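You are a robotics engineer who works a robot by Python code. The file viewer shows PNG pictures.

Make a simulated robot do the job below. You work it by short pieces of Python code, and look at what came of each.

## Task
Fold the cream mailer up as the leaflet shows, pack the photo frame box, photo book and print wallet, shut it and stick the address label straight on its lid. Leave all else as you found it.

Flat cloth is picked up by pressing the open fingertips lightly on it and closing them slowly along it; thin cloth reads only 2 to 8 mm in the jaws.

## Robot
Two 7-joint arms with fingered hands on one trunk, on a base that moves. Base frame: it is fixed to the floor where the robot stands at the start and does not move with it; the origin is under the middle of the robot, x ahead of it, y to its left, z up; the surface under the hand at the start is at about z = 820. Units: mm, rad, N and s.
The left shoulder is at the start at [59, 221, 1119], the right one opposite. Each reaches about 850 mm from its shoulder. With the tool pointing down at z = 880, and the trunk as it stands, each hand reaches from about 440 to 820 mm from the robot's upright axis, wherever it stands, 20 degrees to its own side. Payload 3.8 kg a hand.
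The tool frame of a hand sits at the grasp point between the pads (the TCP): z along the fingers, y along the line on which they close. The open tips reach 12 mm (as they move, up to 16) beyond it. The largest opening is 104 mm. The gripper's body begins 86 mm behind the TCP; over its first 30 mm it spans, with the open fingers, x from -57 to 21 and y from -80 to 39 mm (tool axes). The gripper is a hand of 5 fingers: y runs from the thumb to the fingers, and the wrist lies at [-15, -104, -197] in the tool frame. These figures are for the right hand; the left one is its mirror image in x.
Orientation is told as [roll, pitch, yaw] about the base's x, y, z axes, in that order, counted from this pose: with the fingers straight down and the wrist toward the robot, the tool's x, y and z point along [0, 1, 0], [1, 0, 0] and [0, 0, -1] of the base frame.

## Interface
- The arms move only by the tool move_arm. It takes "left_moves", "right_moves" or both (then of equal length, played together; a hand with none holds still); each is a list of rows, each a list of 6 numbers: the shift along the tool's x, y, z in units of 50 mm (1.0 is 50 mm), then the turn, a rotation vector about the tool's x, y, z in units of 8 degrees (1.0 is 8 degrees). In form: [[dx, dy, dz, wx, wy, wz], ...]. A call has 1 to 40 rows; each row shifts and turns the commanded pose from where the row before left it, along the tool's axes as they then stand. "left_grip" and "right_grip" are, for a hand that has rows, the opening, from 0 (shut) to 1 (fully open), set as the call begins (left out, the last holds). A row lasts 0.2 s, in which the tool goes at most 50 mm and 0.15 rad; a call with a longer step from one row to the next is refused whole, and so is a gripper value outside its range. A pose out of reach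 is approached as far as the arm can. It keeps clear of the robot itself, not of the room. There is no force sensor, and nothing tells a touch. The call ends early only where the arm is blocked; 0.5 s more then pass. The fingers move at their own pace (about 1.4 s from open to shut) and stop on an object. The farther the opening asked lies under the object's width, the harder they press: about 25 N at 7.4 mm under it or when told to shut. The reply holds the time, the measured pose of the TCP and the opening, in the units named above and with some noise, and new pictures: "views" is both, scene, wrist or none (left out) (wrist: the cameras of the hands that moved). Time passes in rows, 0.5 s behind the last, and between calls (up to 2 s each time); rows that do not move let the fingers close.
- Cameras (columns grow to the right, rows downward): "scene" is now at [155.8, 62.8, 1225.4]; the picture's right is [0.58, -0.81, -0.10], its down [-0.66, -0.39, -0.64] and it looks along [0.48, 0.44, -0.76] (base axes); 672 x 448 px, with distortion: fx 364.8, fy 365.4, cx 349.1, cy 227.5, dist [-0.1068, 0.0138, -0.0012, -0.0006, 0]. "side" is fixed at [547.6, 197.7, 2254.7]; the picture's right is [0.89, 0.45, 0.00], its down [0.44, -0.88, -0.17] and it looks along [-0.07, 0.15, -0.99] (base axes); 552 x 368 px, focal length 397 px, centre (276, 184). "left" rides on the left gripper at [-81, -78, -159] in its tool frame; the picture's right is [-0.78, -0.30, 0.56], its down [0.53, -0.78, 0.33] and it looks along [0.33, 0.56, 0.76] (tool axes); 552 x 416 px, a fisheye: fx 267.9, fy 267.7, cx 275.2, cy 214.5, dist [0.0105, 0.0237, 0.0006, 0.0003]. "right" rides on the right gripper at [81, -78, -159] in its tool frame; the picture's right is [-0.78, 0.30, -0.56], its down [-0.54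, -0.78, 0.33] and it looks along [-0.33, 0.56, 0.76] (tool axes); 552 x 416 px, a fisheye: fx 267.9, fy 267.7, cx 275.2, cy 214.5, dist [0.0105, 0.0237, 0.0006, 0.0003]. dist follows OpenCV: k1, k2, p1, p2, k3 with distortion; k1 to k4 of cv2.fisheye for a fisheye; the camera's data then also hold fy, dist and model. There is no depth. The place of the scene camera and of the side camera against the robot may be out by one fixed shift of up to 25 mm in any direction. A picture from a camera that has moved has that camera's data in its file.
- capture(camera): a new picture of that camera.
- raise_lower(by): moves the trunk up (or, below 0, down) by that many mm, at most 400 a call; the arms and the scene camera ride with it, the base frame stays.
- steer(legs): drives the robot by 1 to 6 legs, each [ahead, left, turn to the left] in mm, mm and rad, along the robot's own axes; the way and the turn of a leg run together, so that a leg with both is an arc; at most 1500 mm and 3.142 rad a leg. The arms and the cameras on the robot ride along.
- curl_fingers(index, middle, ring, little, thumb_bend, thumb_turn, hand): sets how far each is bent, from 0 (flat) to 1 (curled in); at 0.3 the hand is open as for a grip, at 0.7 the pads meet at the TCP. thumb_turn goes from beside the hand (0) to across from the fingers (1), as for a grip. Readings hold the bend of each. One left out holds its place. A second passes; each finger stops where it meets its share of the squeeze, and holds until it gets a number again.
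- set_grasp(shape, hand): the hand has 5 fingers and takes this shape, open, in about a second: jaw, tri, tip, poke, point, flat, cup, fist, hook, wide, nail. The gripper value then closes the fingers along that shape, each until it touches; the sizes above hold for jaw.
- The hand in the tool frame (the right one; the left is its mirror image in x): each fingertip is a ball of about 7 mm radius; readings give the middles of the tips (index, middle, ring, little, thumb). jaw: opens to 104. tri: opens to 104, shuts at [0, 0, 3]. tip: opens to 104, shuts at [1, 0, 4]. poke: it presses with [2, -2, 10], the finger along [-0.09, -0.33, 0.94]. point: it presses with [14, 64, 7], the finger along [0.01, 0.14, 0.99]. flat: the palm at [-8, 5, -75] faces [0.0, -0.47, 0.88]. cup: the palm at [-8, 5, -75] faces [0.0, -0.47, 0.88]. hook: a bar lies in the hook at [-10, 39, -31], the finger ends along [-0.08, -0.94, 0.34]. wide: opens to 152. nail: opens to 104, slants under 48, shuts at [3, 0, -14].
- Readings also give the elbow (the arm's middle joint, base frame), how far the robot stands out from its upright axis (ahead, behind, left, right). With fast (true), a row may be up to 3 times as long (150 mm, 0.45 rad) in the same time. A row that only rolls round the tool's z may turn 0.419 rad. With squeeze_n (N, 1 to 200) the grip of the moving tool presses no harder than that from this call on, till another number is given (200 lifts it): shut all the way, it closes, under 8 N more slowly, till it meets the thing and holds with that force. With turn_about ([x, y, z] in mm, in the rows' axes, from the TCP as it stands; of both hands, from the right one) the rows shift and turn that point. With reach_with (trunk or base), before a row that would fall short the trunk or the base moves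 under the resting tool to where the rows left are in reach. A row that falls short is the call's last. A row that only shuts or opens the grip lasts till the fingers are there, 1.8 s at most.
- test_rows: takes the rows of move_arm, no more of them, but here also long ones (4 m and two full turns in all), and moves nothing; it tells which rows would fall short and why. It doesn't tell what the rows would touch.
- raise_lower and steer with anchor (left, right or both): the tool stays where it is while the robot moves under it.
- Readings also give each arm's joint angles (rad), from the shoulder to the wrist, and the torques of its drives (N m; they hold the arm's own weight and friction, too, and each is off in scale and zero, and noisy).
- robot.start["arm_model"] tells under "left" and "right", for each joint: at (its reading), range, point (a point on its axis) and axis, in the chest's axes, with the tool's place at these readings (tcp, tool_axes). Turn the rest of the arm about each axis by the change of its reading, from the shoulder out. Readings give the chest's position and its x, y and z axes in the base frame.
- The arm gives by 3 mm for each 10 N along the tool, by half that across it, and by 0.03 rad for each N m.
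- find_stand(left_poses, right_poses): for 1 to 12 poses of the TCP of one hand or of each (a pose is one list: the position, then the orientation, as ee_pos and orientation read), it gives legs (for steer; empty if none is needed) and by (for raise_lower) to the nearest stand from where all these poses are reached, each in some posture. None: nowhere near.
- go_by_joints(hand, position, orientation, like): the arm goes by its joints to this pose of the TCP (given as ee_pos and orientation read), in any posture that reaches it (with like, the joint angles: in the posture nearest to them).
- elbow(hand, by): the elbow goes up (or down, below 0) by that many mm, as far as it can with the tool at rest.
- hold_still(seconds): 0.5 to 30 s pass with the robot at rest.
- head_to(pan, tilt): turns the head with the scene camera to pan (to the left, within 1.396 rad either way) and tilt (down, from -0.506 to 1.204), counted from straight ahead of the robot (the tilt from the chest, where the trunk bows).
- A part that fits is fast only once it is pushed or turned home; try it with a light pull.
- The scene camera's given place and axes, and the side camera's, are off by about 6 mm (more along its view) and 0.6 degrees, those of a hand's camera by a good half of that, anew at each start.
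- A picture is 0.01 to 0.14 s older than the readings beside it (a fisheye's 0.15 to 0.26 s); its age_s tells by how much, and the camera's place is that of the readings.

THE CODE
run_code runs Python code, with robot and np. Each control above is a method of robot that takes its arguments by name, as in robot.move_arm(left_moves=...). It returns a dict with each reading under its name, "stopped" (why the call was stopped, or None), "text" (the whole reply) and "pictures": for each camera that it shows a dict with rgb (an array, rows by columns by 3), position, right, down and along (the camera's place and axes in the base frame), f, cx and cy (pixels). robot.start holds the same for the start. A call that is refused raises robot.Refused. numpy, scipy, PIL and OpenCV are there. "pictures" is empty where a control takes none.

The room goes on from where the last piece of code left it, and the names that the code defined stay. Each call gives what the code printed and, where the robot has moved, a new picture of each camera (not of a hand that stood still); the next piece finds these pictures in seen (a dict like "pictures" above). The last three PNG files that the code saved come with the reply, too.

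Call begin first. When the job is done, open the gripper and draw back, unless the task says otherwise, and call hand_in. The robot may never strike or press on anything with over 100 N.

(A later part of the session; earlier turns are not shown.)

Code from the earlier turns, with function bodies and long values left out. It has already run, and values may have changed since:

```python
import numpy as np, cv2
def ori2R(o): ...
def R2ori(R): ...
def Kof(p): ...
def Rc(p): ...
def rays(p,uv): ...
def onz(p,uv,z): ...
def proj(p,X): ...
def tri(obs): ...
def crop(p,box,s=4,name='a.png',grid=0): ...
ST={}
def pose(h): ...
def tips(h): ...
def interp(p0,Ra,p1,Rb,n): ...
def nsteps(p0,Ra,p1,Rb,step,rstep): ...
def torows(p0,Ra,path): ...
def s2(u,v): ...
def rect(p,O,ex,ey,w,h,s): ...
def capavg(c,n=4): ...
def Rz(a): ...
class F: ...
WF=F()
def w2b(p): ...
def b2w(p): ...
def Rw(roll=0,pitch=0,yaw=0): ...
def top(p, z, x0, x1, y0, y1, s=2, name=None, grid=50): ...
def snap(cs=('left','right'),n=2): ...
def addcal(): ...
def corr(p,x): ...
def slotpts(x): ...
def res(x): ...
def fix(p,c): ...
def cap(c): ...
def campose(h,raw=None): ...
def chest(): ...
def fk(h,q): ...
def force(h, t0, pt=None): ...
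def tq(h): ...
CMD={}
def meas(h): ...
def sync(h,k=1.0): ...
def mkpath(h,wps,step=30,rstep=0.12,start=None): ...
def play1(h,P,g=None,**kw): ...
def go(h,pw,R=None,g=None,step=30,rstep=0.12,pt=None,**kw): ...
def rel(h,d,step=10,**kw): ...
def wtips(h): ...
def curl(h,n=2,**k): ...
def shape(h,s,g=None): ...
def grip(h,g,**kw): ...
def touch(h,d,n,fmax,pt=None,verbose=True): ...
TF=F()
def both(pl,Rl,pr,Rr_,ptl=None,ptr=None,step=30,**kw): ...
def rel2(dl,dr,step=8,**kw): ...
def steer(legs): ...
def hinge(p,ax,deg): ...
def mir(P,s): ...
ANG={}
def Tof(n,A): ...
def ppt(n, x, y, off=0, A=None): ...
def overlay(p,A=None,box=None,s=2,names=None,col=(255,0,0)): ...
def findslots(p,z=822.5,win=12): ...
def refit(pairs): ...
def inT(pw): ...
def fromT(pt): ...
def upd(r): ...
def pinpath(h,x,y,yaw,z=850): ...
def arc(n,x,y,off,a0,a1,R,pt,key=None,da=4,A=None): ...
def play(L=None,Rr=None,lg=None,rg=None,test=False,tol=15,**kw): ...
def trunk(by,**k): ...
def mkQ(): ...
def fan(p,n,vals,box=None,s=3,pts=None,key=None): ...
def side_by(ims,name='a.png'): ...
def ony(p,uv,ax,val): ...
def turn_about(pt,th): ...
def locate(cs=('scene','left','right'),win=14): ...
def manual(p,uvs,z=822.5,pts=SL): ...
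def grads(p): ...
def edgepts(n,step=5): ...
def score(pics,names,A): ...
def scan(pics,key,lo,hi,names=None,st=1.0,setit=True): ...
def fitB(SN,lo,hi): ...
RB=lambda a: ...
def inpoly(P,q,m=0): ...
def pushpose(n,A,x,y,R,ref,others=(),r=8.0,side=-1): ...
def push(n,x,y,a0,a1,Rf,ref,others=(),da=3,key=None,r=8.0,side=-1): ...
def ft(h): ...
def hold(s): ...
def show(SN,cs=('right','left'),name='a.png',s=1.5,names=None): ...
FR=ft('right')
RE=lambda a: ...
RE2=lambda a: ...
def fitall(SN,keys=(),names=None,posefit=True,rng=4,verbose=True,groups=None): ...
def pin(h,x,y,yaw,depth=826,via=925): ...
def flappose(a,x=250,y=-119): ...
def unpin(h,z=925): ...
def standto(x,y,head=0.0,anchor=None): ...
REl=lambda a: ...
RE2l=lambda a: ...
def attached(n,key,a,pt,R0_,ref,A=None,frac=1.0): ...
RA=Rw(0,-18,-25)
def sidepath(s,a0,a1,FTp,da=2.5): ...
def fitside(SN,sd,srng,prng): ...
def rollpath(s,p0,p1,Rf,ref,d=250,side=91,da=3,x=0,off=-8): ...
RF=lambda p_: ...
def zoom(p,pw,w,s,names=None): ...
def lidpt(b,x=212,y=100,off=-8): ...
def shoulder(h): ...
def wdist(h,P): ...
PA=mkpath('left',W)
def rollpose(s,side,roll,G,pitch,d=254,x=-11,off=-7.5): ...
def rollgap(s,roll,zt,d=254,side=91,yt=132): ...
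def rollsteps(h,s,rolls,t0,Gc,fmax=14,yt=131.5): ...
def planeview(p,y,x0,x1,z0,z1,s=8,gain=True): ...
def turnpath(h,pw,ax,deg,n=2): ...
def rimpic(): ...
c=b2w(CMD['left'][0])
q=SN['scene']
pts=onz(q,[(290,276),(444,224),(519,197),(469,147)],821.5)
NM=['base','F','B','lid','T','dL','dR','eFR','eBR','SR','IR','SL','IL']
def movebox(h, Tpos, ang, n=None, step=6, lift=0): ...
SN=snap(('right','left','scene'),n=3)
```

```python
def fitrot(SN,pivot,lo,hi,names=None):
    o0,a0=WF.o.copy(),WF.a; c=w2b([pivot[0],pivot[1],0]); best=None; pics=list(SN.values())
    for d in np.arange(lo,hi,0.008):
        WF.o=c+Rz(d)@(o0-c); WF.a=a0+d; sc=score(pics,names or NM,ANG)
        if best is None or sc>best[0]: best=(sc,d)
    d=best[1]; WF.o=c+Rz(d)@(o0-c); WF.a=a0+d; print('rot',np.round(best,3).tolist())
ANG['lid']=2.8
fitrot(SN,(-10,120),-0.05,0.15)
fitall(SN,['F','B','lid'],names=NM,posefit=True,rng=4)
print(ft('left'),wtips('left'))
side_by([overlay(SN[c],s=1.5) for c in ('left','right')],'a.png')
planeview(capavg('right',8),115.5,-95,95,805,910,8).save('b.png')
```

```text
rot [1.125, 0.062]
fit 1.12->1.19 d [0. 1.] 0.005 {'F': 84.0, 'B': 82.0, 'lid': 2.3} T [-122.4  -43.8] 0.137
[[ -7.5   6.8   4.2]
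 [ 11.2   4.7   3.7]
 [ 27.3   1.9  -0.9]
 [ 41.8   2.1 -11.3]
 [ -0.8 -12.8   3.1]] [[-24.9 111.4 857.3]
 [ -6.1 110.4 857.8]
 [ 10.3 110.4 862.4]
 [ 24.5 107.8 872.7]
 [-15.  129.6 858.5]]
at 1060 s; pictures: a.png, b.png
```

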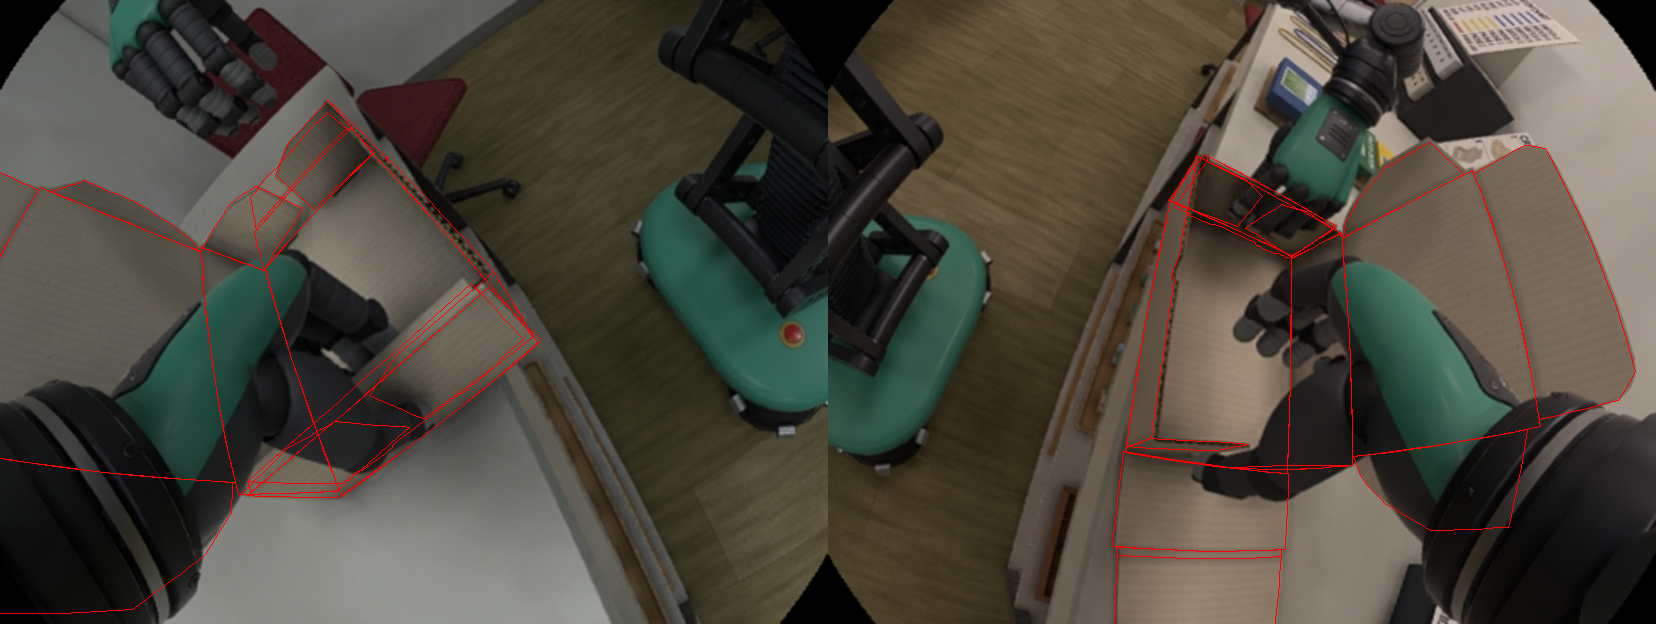

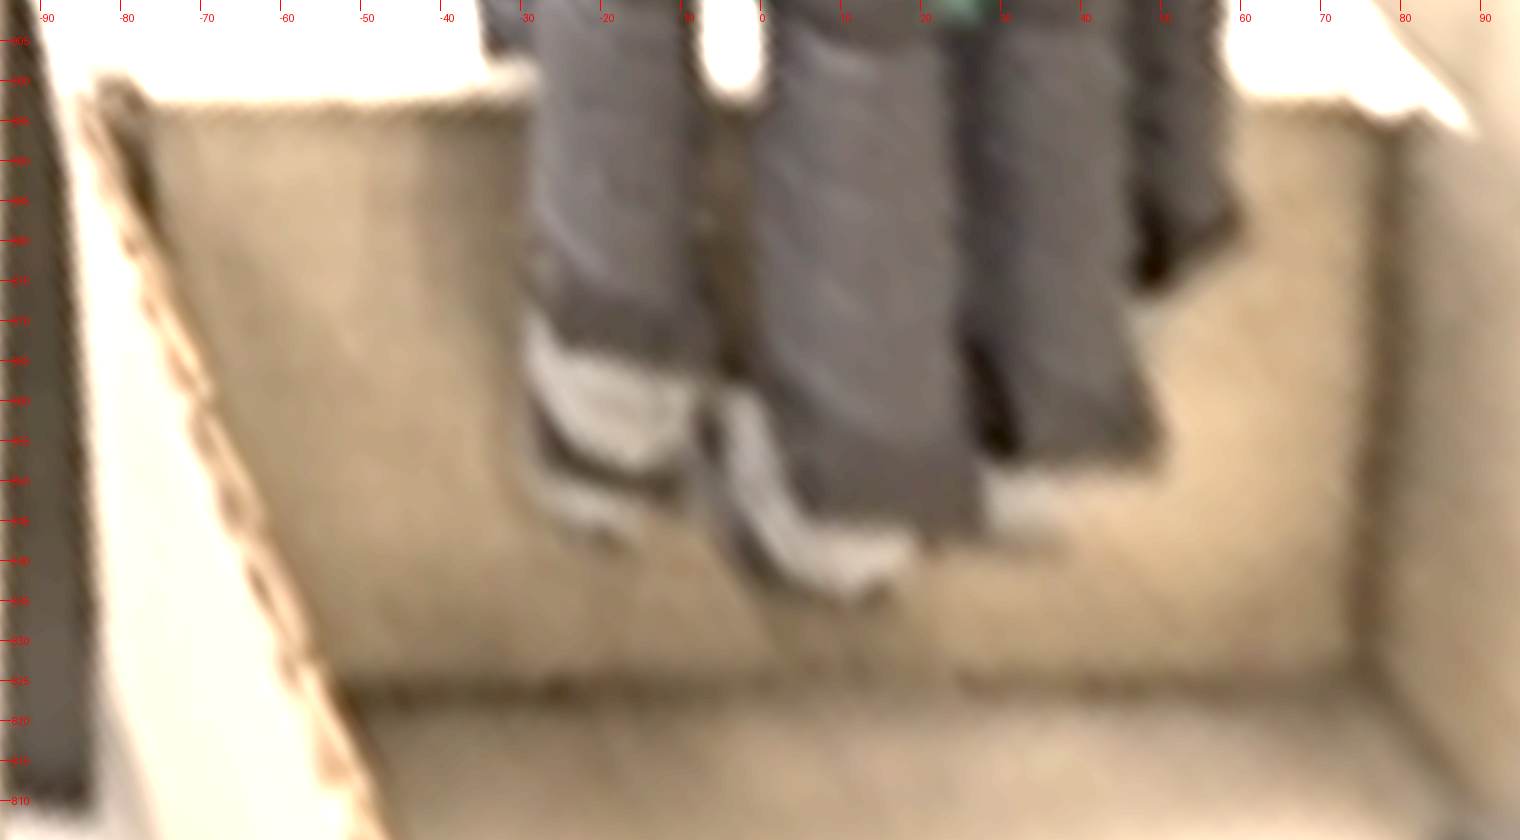

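```python
movebox('left',(-143,-50),-0.025); hold(0.5)
SN=snap(('right','left','scene'),n=3)
fitrot(SN,(-10,120),-0.05,0.15)
fitall(SN,['F','B','lid'],names=NM,posefit=True,rng=4)
side_by([overlay(SN[c],s=1.5) for c in ('left','right')],'a.png')
```

```text
left [-18.4 115.2 860.1] err [-0.1  0.   0.1] rot 0.004 w 1.7 t 1061.7
rot [0.818, -0.05]
fit 0.82->1.22 d [-5.   1.2] -0.050 {'F': 88.0, 'B': 82.0, 'lid': 3.8} T [-153.9  -48.6] -0.125
at 1063 s; pictures: scene, left, side, a.png
```

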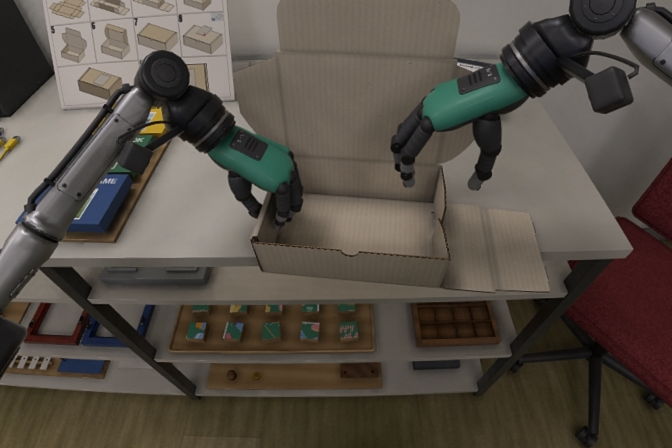

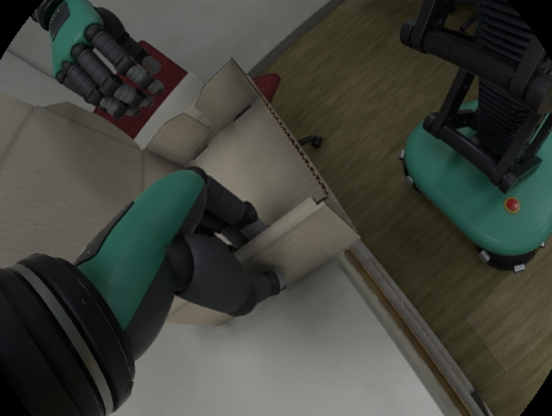

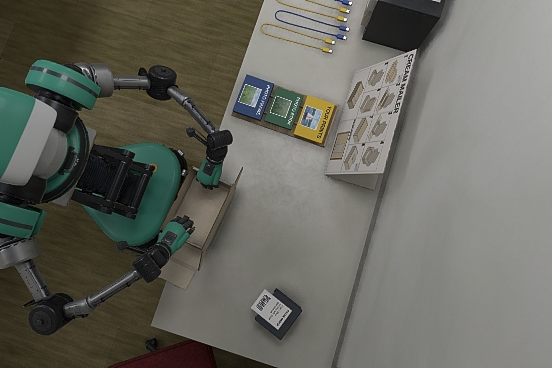

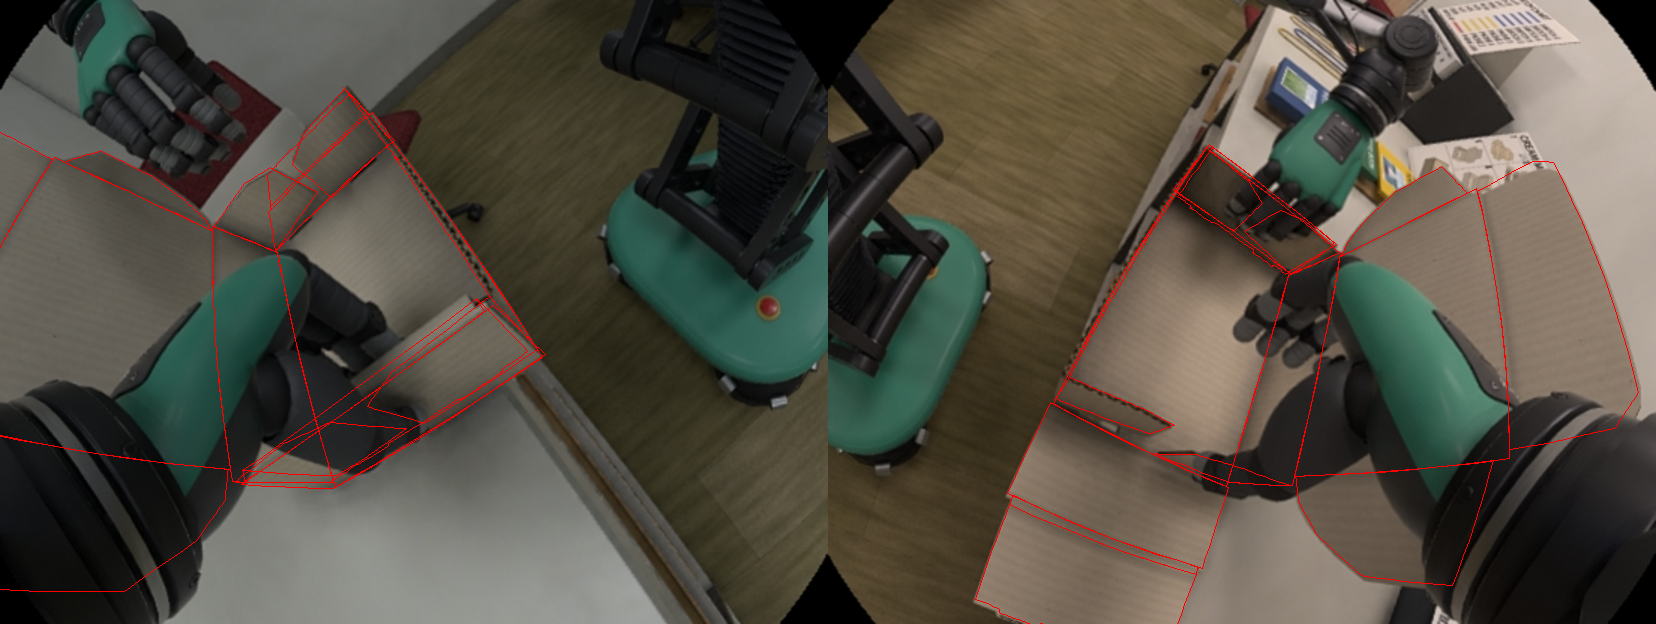

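```python
grip('left',0.4,squeeze_n=200); hold(1.5); sync('left')
c=b2w(CMD['left'][0]); go('left',[c[0],c[1],930],step=14,quiet=True,free=True)
go('right',[-120,-230,940],Rw(0,-10,50),step=30,quiet=True,free=True)
grip('left',0.6)
t0l=pin('left',-5,35,-88,depth=825,via=930)
shape('right','flat'); hold(2); FR=ft('right'); print(FR)
SN=snap(('right','left','scene'),n=3)
fitall(SN,['F','B','lid','eFR','eBR'],names=NM,posefit=True,rng=4)
RA=Rw(0,-18,25)
tipP=lambda pw,R:(w2b(pw)-R@FR[1],R)
PA=mkpath('right',[tipP([-150,-260,860],RA),tipP([-125,-250,803],RA)+(20,),tipP([-63,-235,804],RA)+(12,)])
PS=sidepath(-1,0,91,FR)
print(wdist('right',PA+PS)); print(play(Rr=PA+PS,test=True))
side_by([overlay(SN[c],s=1.5) for c in ('left','right')],'a.png')
```

```text
right hand would fall short: row 6 (row 6: joint 4 at its end (1 is at the shoulder); short by 10.0 mm and 0.035 rad; the last pose is in reach with the trunk moved by 50.0 mm; with reach_with the robot looks for a place from which the rows are in reach)
right fingertips at the last pose, as now bent (base frame): [[145.0, 2.0, 943.0], [159.0, -8.0, 944.0], [171.0, -18.0, 948.0], [180.0, -30.0, 958.0], [103.0, -62.0, 931.0]]
Traceback (most recent call last):
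  File "code117", line 3, in <module>
    go('right',[-120,-230,940],Rw(0,-10,50),step=30,quiet=True,free=True)
    ~~^^^^^^^^^^^^^^^^^^^^^^^^^^^^^^^^^^^^^^^^^^^^^^^^^^^^^^^^^^^^^^^^^^^
RuntimeError: not in reach; nothing moved
at 1067 s; pictures: scene, left, side
```

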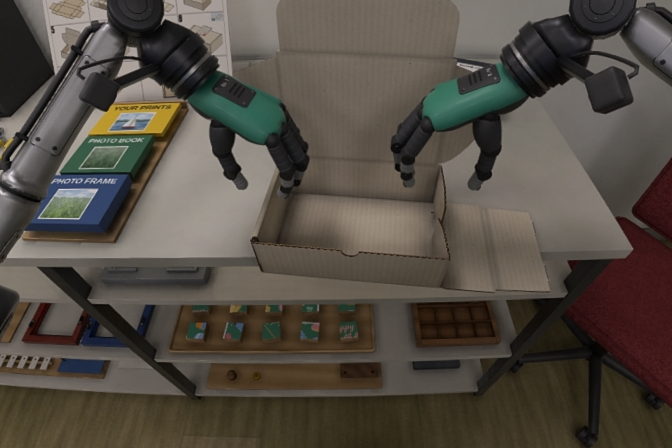

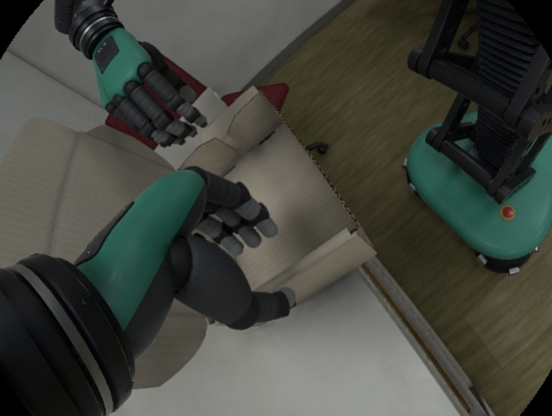

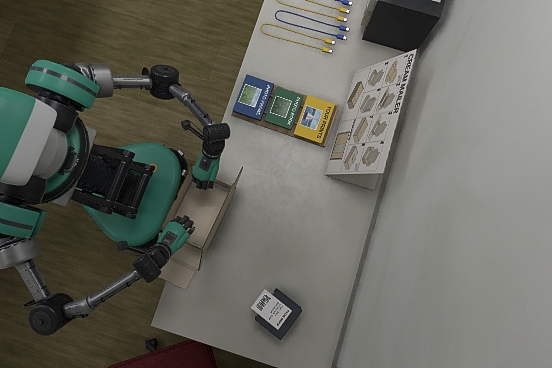

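```python
print(b2w(ST['robot x, y, heading'][:2]+[0]),ST['robot x, y, heading'][2]-WF.a)
standto(-525,-10)
print(b2w(pose('left')[0]),b2w(pose('right')[0]))
go('right',[-50,-260,925],Rw(0,-10,60),step=30,quiet=True,free=True)
SN=snap(('right','left','scene'),n=3)
fitall(SN,['F','B','lid','eFR','eBR'],names=NM,posefit=True,rng=6)
grip('left',0.6)
t0l=pin('left',-5,35,-88,depth=825,via=930)
shape('right','flat'); hold(2); FR=ft('right'); print(FR)
SN=snap(('right','left','scene'),n=3)
fitall(SN,['F','B','lid','eFR','eBR'],names=NM,posefit=True,rng=4)
RA=Rw(0,-18,25)
tipP=lambda pw,R:(w2b(pw)-R@FR[1],R)
side_by([overlay(SN[c],s=1.5) for c in ('left','right')],'a.png')
print(wtips('right'))
PA=mkpath('right',[tipP([-90,-240,875],Rw(0,-12,55)),tipP([-110,-240,835],Rw(0,-18,35))+(20,),tipP([-108,-240,803],RA)+(20,),tipP([-63,-235,804],RA)+(12,)])
PS=sidepath(-1,0,91,FR)
print(wdist('right',PA+PS)); print(play(Rr=PA+PS,test=True))
```

```text
[-503.1  -49.5    0. ] 0.10566463338230284
stand [-526.6  -15.3] 0.001
[-23.  104.5 930. ] [ -37.  -117.2  953.1]
fit 1.29->1.45 d [2.2 1.2] 0.000 {'F': 87.2, 'B': 82.0, 'lid': 3.8, 'eFR': 95.8, 'eBR': 86.5} T [-151.5  -47.6] -0.125
pin [  0.3  -0.9 -17.6]
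[[ 12.   97.3 -24.8]
 [-11.  106.5 -19.4]
 [-32.7  97.2 -24.5]
 [-54.5  74.2 -34.1]
 [ 40.9  56.7 -46.9]]
fit 1.22->1.30 d [-0.5 -2. ] 0.001 {'F': 87.5, 'B': 81.0, 'lid': 3.3, 'eFR': 97.0, 'eBR': 89.0} T [-152.3  -49.5] -0.124
[[ -19.  -172.6  967.7]
 [   5.9 -175.4  964.1]
 [  19.7 -194.9  967.7]
 [  26.4 -226.8  973.3]
 [ -66.  -196.   982.2]]
[379.9 367.4 357.4 350.1 345.7 329.3 314.5 302.  291.9 287.7 286.1 290.8 295.9 301.3 307.  297.1 293.7 290.4 286.9 301.8 320.1 340.  361.2 383.4 406.3 429.6
 453.1 476.7 500.2 509.  513.5 517.4 521.1 524.8 528.6 527.8 524.7 521.7 518.8 515.9 513.1 510.3 507.6 505.  502.4 500.  497.6 495.3 493.1 491.2 489.6 488.1]
True
at 1079 s; pictures: scene, right, left, side, a.png
```

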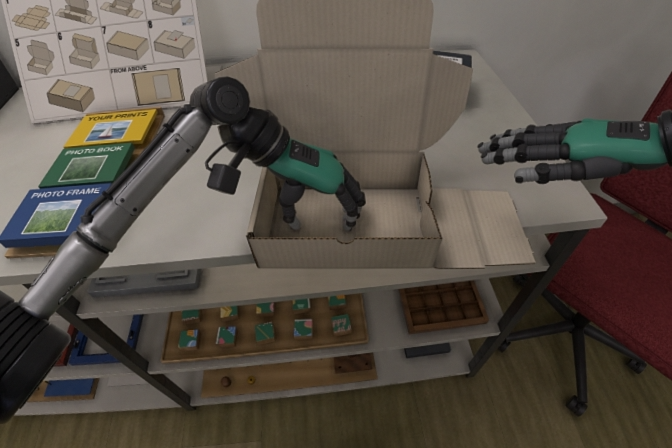

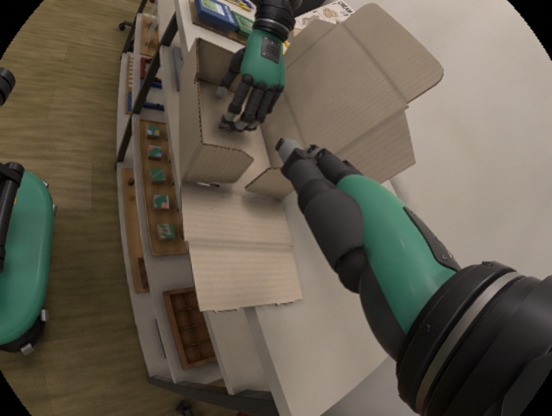

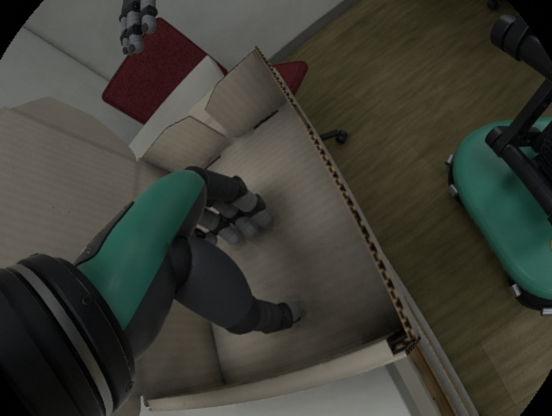

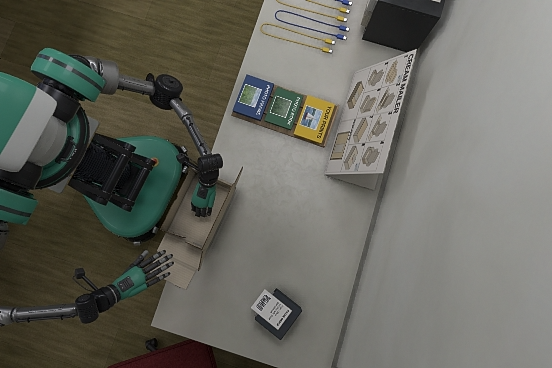

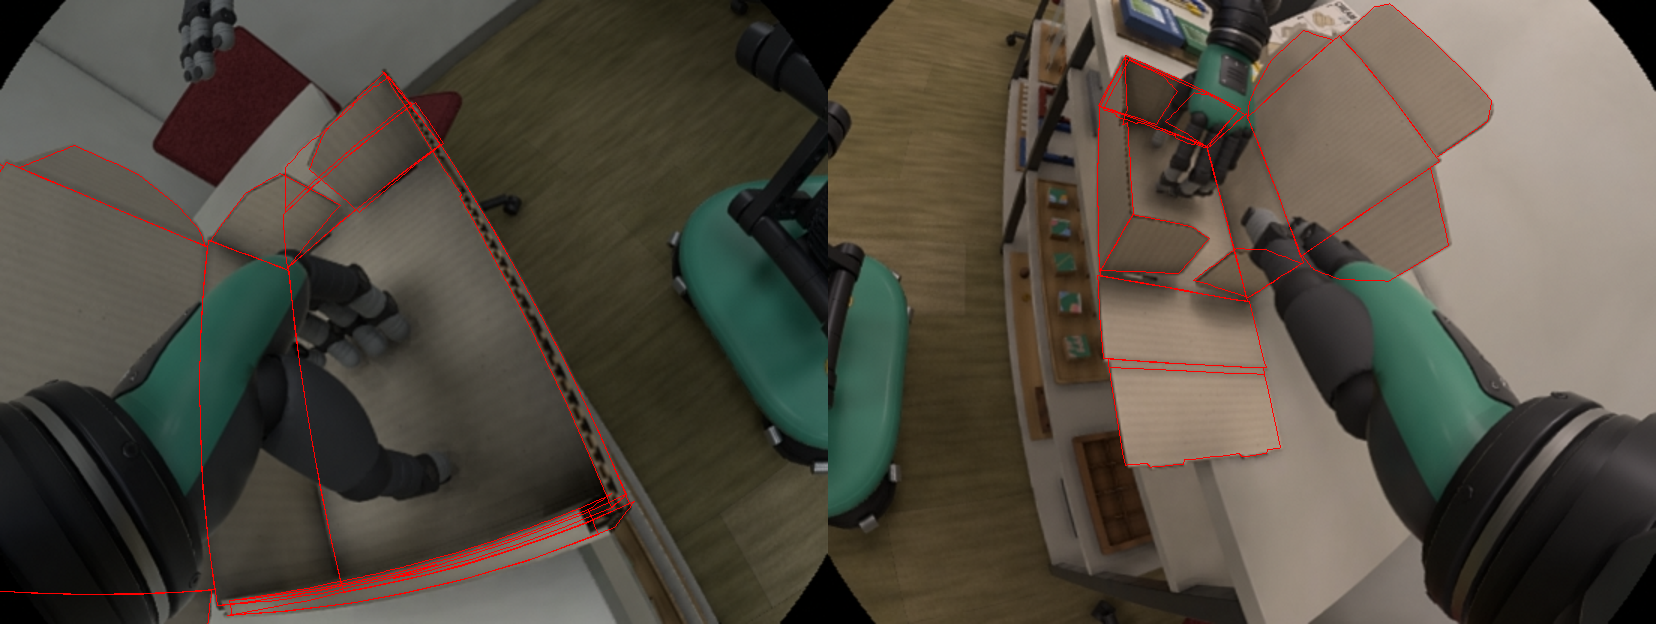

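```python
PA=mkpath('right',[tipP([-90,-240,875],Rw(0,-12,55)),tipP([-110,-240,835],Rw(0,-18,35))+(20,),tipP([-108,-240,803],RA)+(20,),tipP([-63,-235,804],RA)+(12,)])
play(Rr=PA,free=True); t1=tq('right'); print(wtips('right'))
play(Rr=sidepath(-1,0,25,FR)); print(wtips('right')[:3])
SN=snap(('right','left','scene'),n=2)
fitside(SN,'R',(4,34),(0,24))
side_by([overlay(SN[c],s=1.5) for c in ('left','right')],'a.png')
```

```text
right [-156.2 -265.5  752.3] err [-2.2 -0.2 -0.3] rot 0.004 w 0.1 t 1082.9
[[ -84.1 -218.8  805.7]
 [ -65.  -235.3  803.4]
 [ -65.3 -259.3  805.4]
 [ -78.7 -289.5  807.5]
 [-137.5 -211.6  814.3]]
right [ -92.5 -305.8  811.4] err [-0.3  0.5 -0.3] rot 0.004 w 0.1 t 1086.1
[[ -57.8 -228.2  865. ]
 [ -32.6 -230.7  862.5]
 [ -19.7 -251.   864.5]]
side,roll [ 1.3 32.   0. ]
at 1087 s; pictures: scene, right, side, a.png
```

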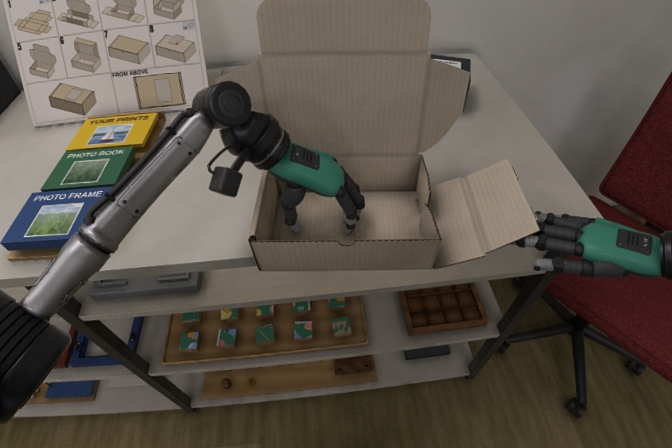

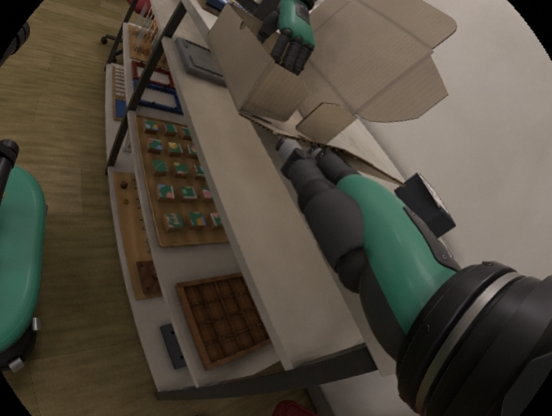

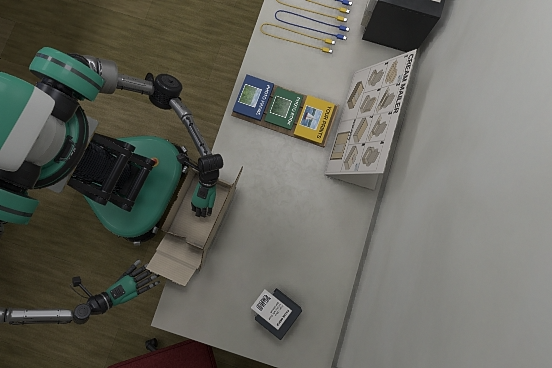

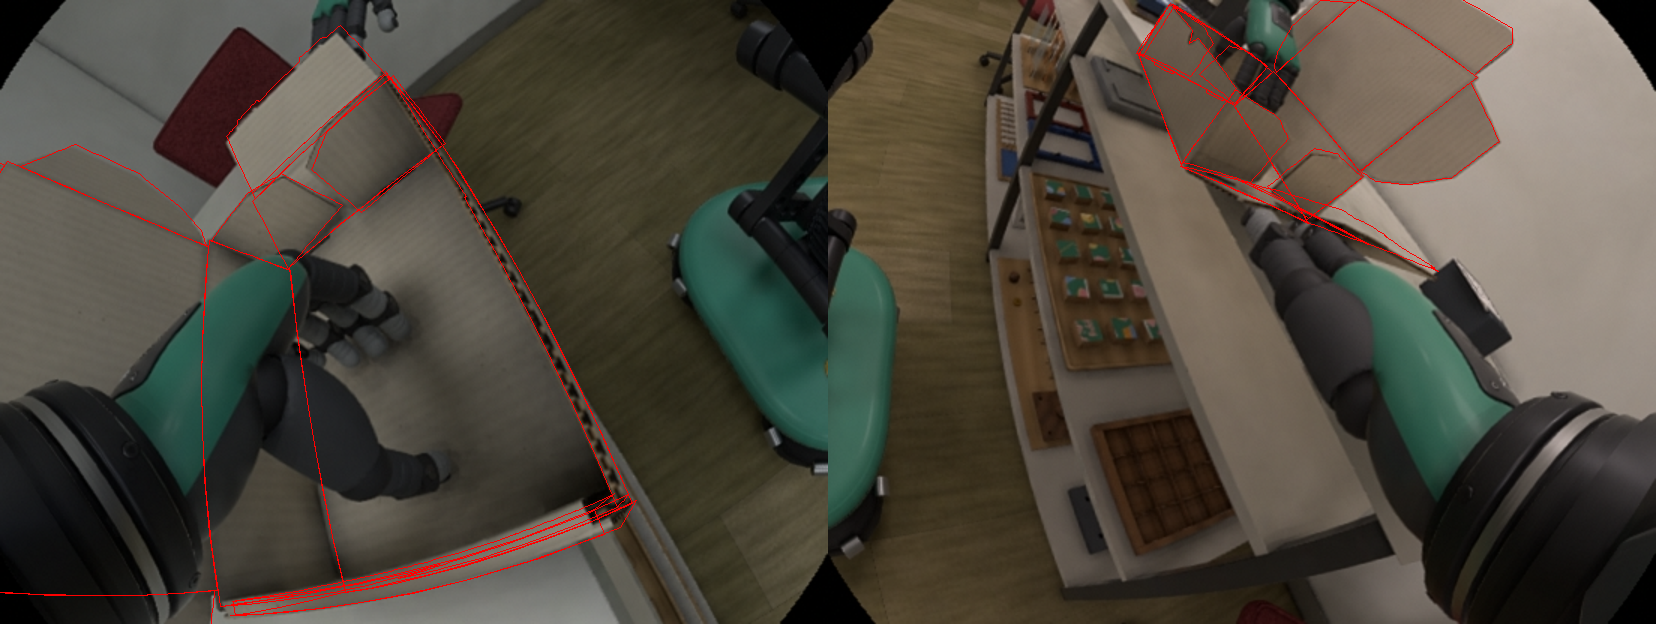

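```python
ANG.update(rR=0,IR=0)
play(Rr=sidepath(-1,25,91,FR)); print(wtips('right')[:3])
SN=snap(('right','left','scene'),n=2)
fitside(SN,'R',(70,94),(0,30))
side_by([overlay(SN[c],s=1.5) for c in ('left','right')],'a.png')
RFr=lambda p_:Rw(0,np.interp(p_,[15,100],[-10,5]),88)
PR=rollpath(-1,9,84,RFr,FR[1]); print(play(Rr=PR,test=True), b2w(PR[0][0]+PR[0][1]@FR[1]))
```

```text
right [ -14.7 -228.3  906.8] err [-0.1  1.3  0.7] rot 0.006 w 95.7 t 1092.5
[[ -23.  -138.1  948.7]
 [   0.  -127.4  944.9]
 [  21.3 -138.3  948.3]]
side,roll [ 1.3 94.   0. ]
True [   0.  -117.6  949.1]
at 1093 s; pictures: scene, right, side, a.png
```

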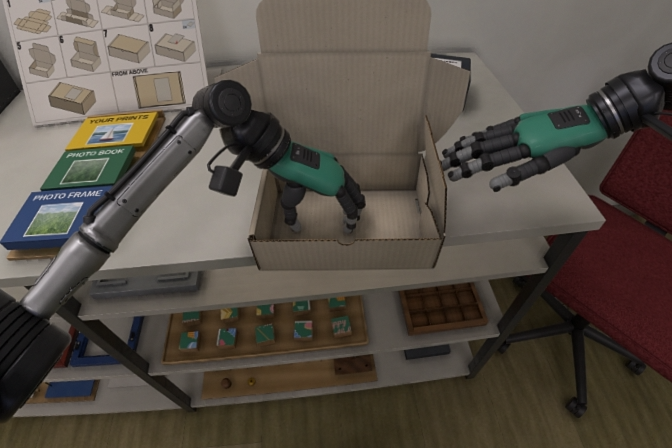

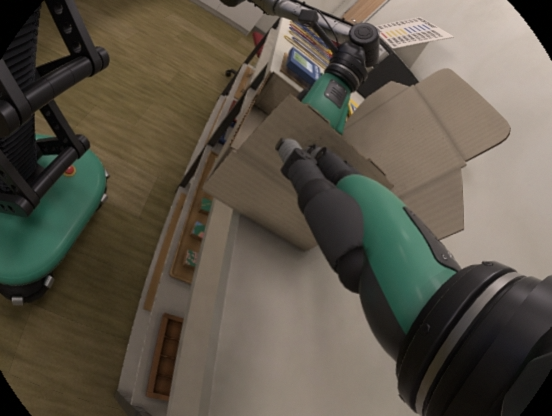

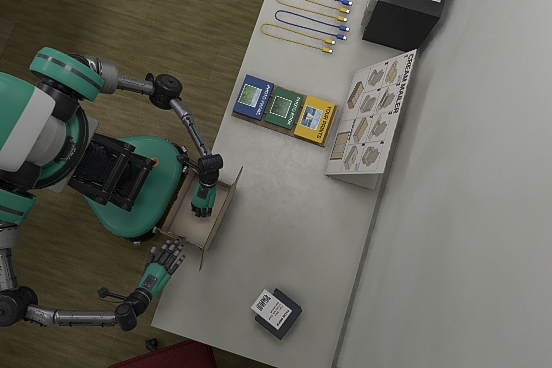

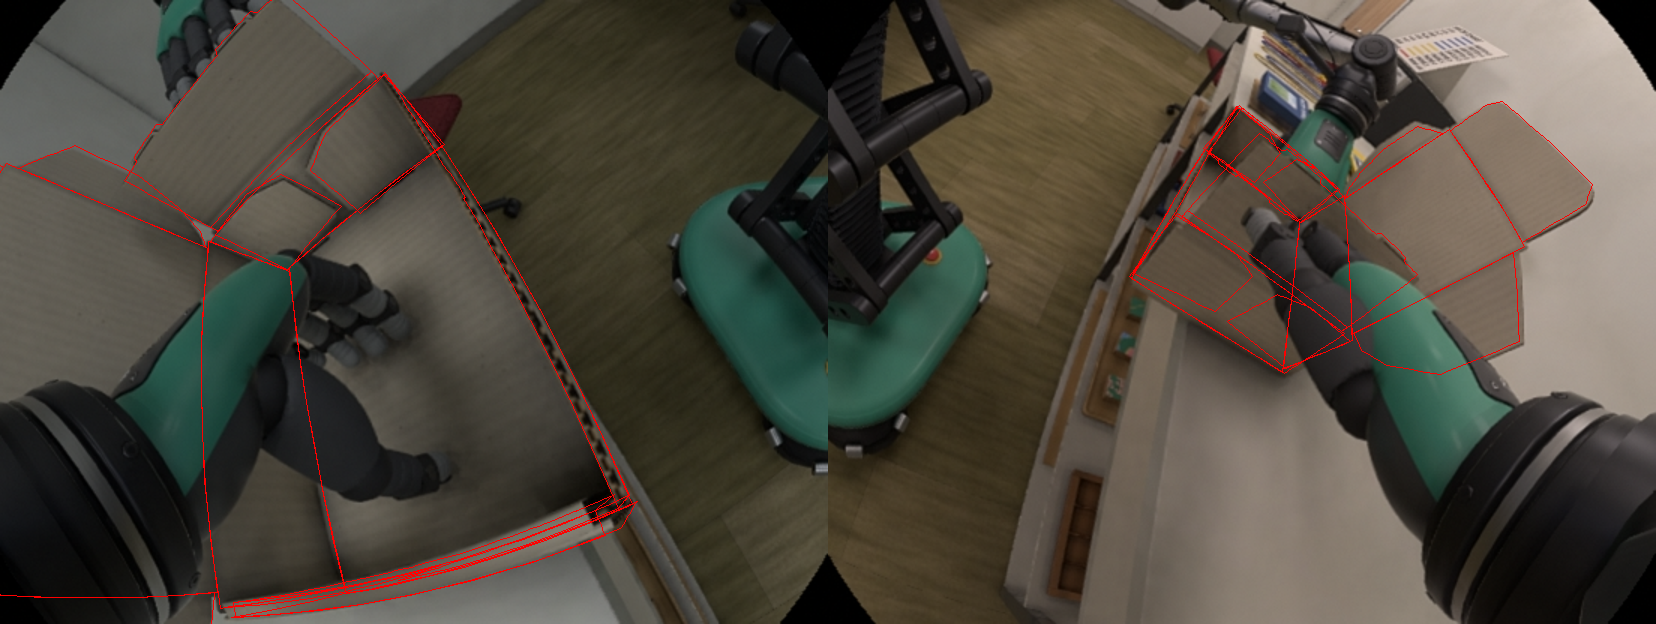

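```python
t1=tq('right')
play(Rr=rollpath(-1,6,60,RFr,FR[1])); print(force('right',t1,FR[1]))
play(Rr=rollpath(-1,60,88,RFr,FR[1])); print(force('right',t1,FR[1]),wtips('right')[1])
hold(15)
SN=snap(('right','left','scene'),n=2); fitside(SN,'R',(84,94),(72,102))
side_by([overlay(SN[c],s=1.5) for c in ('left','right')],'b.png')
c=b2w(CMD['right'][0])
play(Rr=mkpath('right',[(w2b(c+[0,-15,25]),None,8),(w2b(c+[-5,-50,60]),None,12),(w2b([-25,-215,985]),Rw(0,-20,88))]),free=True)
shape('right','jaw',0.55); hold(1.5)
SN=snap(('right','left','scene'),n=2); fitside(SN,'R',(56,84),(54,90))
fitall(SN,['F','B','lid','SR'],names=NM,posefit=True,rng=4)
side_by([overlay(SN[c],s=1.5) for c in ('left','right')],'a.png')
```

```text
right [ -14.6 -183.4  908.5] err [0.  1.7 1.9] rot 0.015 w 95.7 t 1097.2
[ 1.   3.3 -2.1]
right [ -15.  -173.1  893.9] err [-0.3  2.5  0.6] rot 0.010 w 95.7 t 1099.7
[ 1.   0.8 -2.2] [ -0.6 -67.7 909.5]
side,roll [ 1.1 90.  87. ]
right [ -26.3 -213.4  985.3] err [-1.3  1.6  0.3] rot 0.003 w 95.7 t 1119.0
side,roll [ 1.4 68.  63. ]
fit 1.14->1.29 d [ 0.5 -1.2] 0.015 {'F': 84.8, 'B': 81.0, 'lid': 5.3, 'SR': 68.5} T [-151.9  -50.8] -0.109
at 1124 s; pictures: scene, right, side, b.png, a.png
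```

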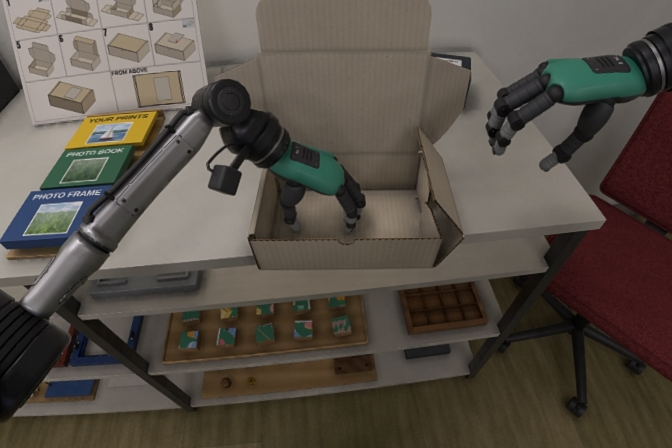

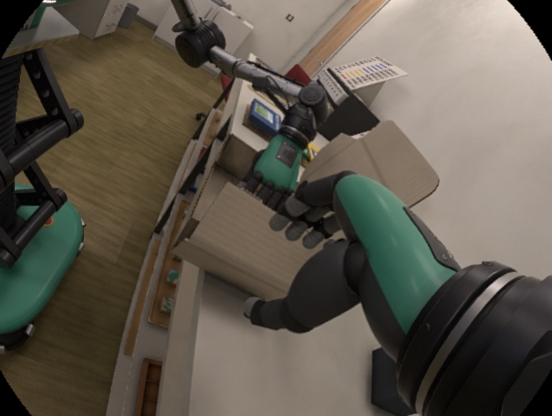

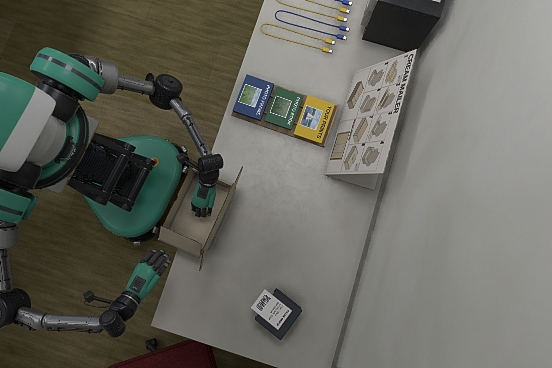

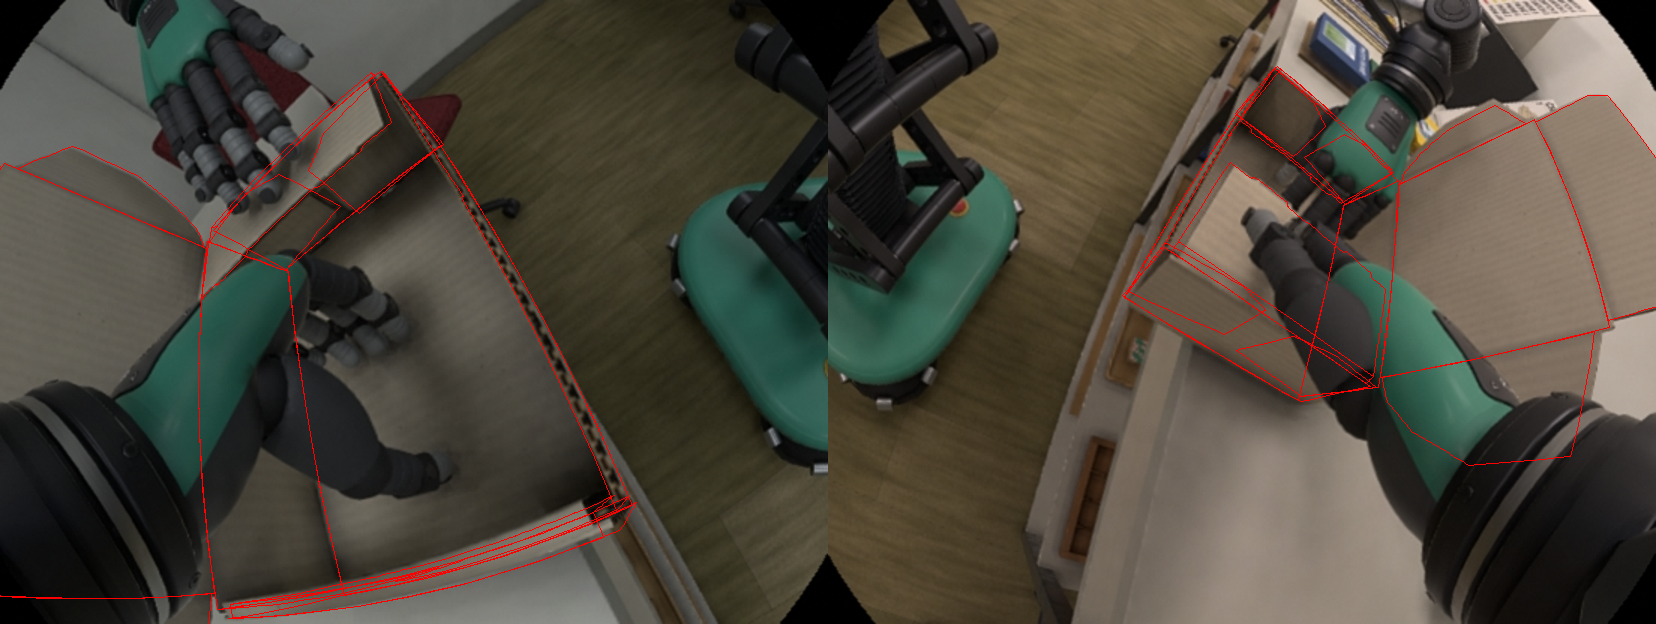

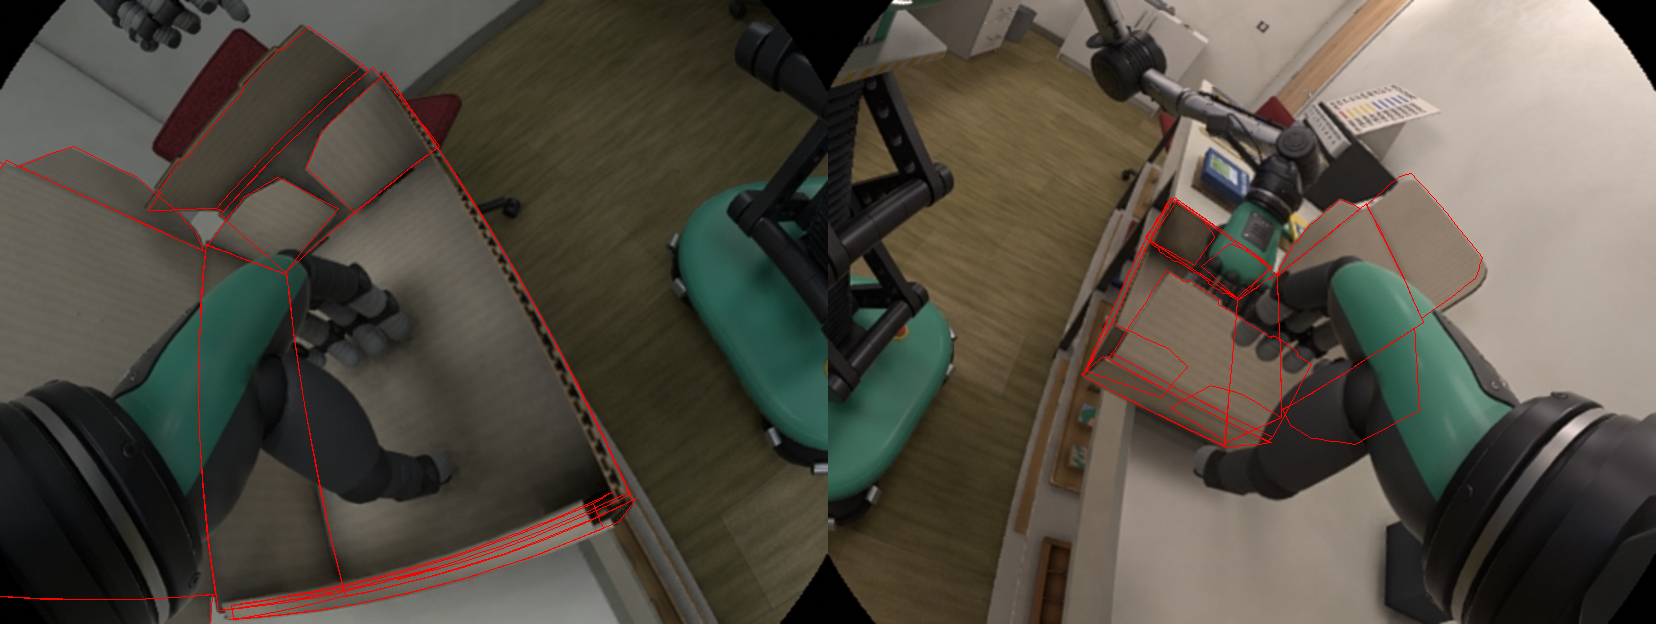

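```python
G=71; print(ft('right'))
Pa=rollpose(-1,62,56,G,-20)[0]
play(Rr=mkpath('right',[(Pa[0]+[0,0,20],Pa[1]),Pa],step=20),free=True); t1=tq('right'); ok=True
for a in [(68,63,-20),(74,64,-20),(80,66,-20),(86,68,-20),(90,72,-20),(91,78,-20),(91,85,-20),(91,90,-19)]:
    play(Rr=mkpath('right',[rollpose(-1,a[0],a[1],G,a[2])[0]],step=5),quiet=True); f_=force('right',t1,np.array([0,36,4.])); print(a,f_,wtips('right')[1])
    if np.linalg.norm(f_)>10: ok=False; break
if ok: G=rollsteps('right',-1,[94,98,102,107,112,118],t1,G,fmax=10,yt=133)
SN=snap(('right','scene','left'))
side_by([overlay(SN[c],s=1.5,names=['base','F','B']) for c in ('left','right')],'a.png')
```

```text
[[  6.2  36.3   4.1]
 [-11.   36.1   3.9]
 [-28.8  36.3  -0.3]
 [-41.5  35.  -10.1]
 [  0.3 -35.5   3.1]]
right [ -10.6 -171.5  932.1] err [ 0.4  2.1 -1. ] rot 0.004 w 57.4 t 1125.8
(68, 63, -20) [ 0.5  0.6 -0.3] [  -0.8 -119.7  942. ]
(74, 64, -20) [ 0.9  1.1 -1.2] [  -0.8 -107.9  940.4]
(80, 66, -20) [ 0.7  1.8 -1.5] [  0.1 -93.9 936.5]
(86, 68, -20) [ 0.6  1.6 -1.1] [ -1.2 -81.1 930.2]
(90, 72, -20) [ 0.8  2.2 -1.5] [ -0.5 -72.7 923.5]
(91, 78, -20) [ 0.5  2.3 -1.7] [  0.2 -68.9 916.1]
(91, 85, -20) [ 0.6  2.8 -2.3] [ -0.6 -64.3 911.6]
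(91, 90, -19) [ 0.9  2.7 -2.6] [ -0.2 -64.3 906.8]
94 G 71 [ 0.7  1.4 -2.6] mid [ -0.6 -62.4 902.2] th [ -12.1 -131.6  884. ] aim [-11.  -63.9 901.2] w 57.1
98 G 71 [ 0.8  1.  -2.5] mid [  0.5 -63.8 898.7] th [ -10.9 -133.5  882.7] aim [-11.  -63.7 897.3] w 56.8
102 G 71 [ 1.8  0.9 -2.9] mid [ -1.5 -64.  894.5] th [ -13.4 -134.1  880.4] aim [-11.  -63.8 893.5] w 56.8
107 G 71 [ 0.7  1.1 -2.7] mid [ -1.4 -64.6 890. ] th [ -12.9 -135.2  878.8] aim [-11.  -64.2 888.7] w 56.8
112 G 71 [ 0.8  0.6 -3.5] mid [ -2.3 -66.3 884.5] th [ -12.4 -136.3  876.4] aim [-11.  -65.  883.9] w 56.9
118 G 67 [ 1.3  2.7 -2.3] mid [ -0.5 -68.4 882.1] th [ -13.7 -130.6  875.8] aim [-11.  -66.5 878.4] w 47.9
at 1139 s; pictures: scene, right, side, a.png
```

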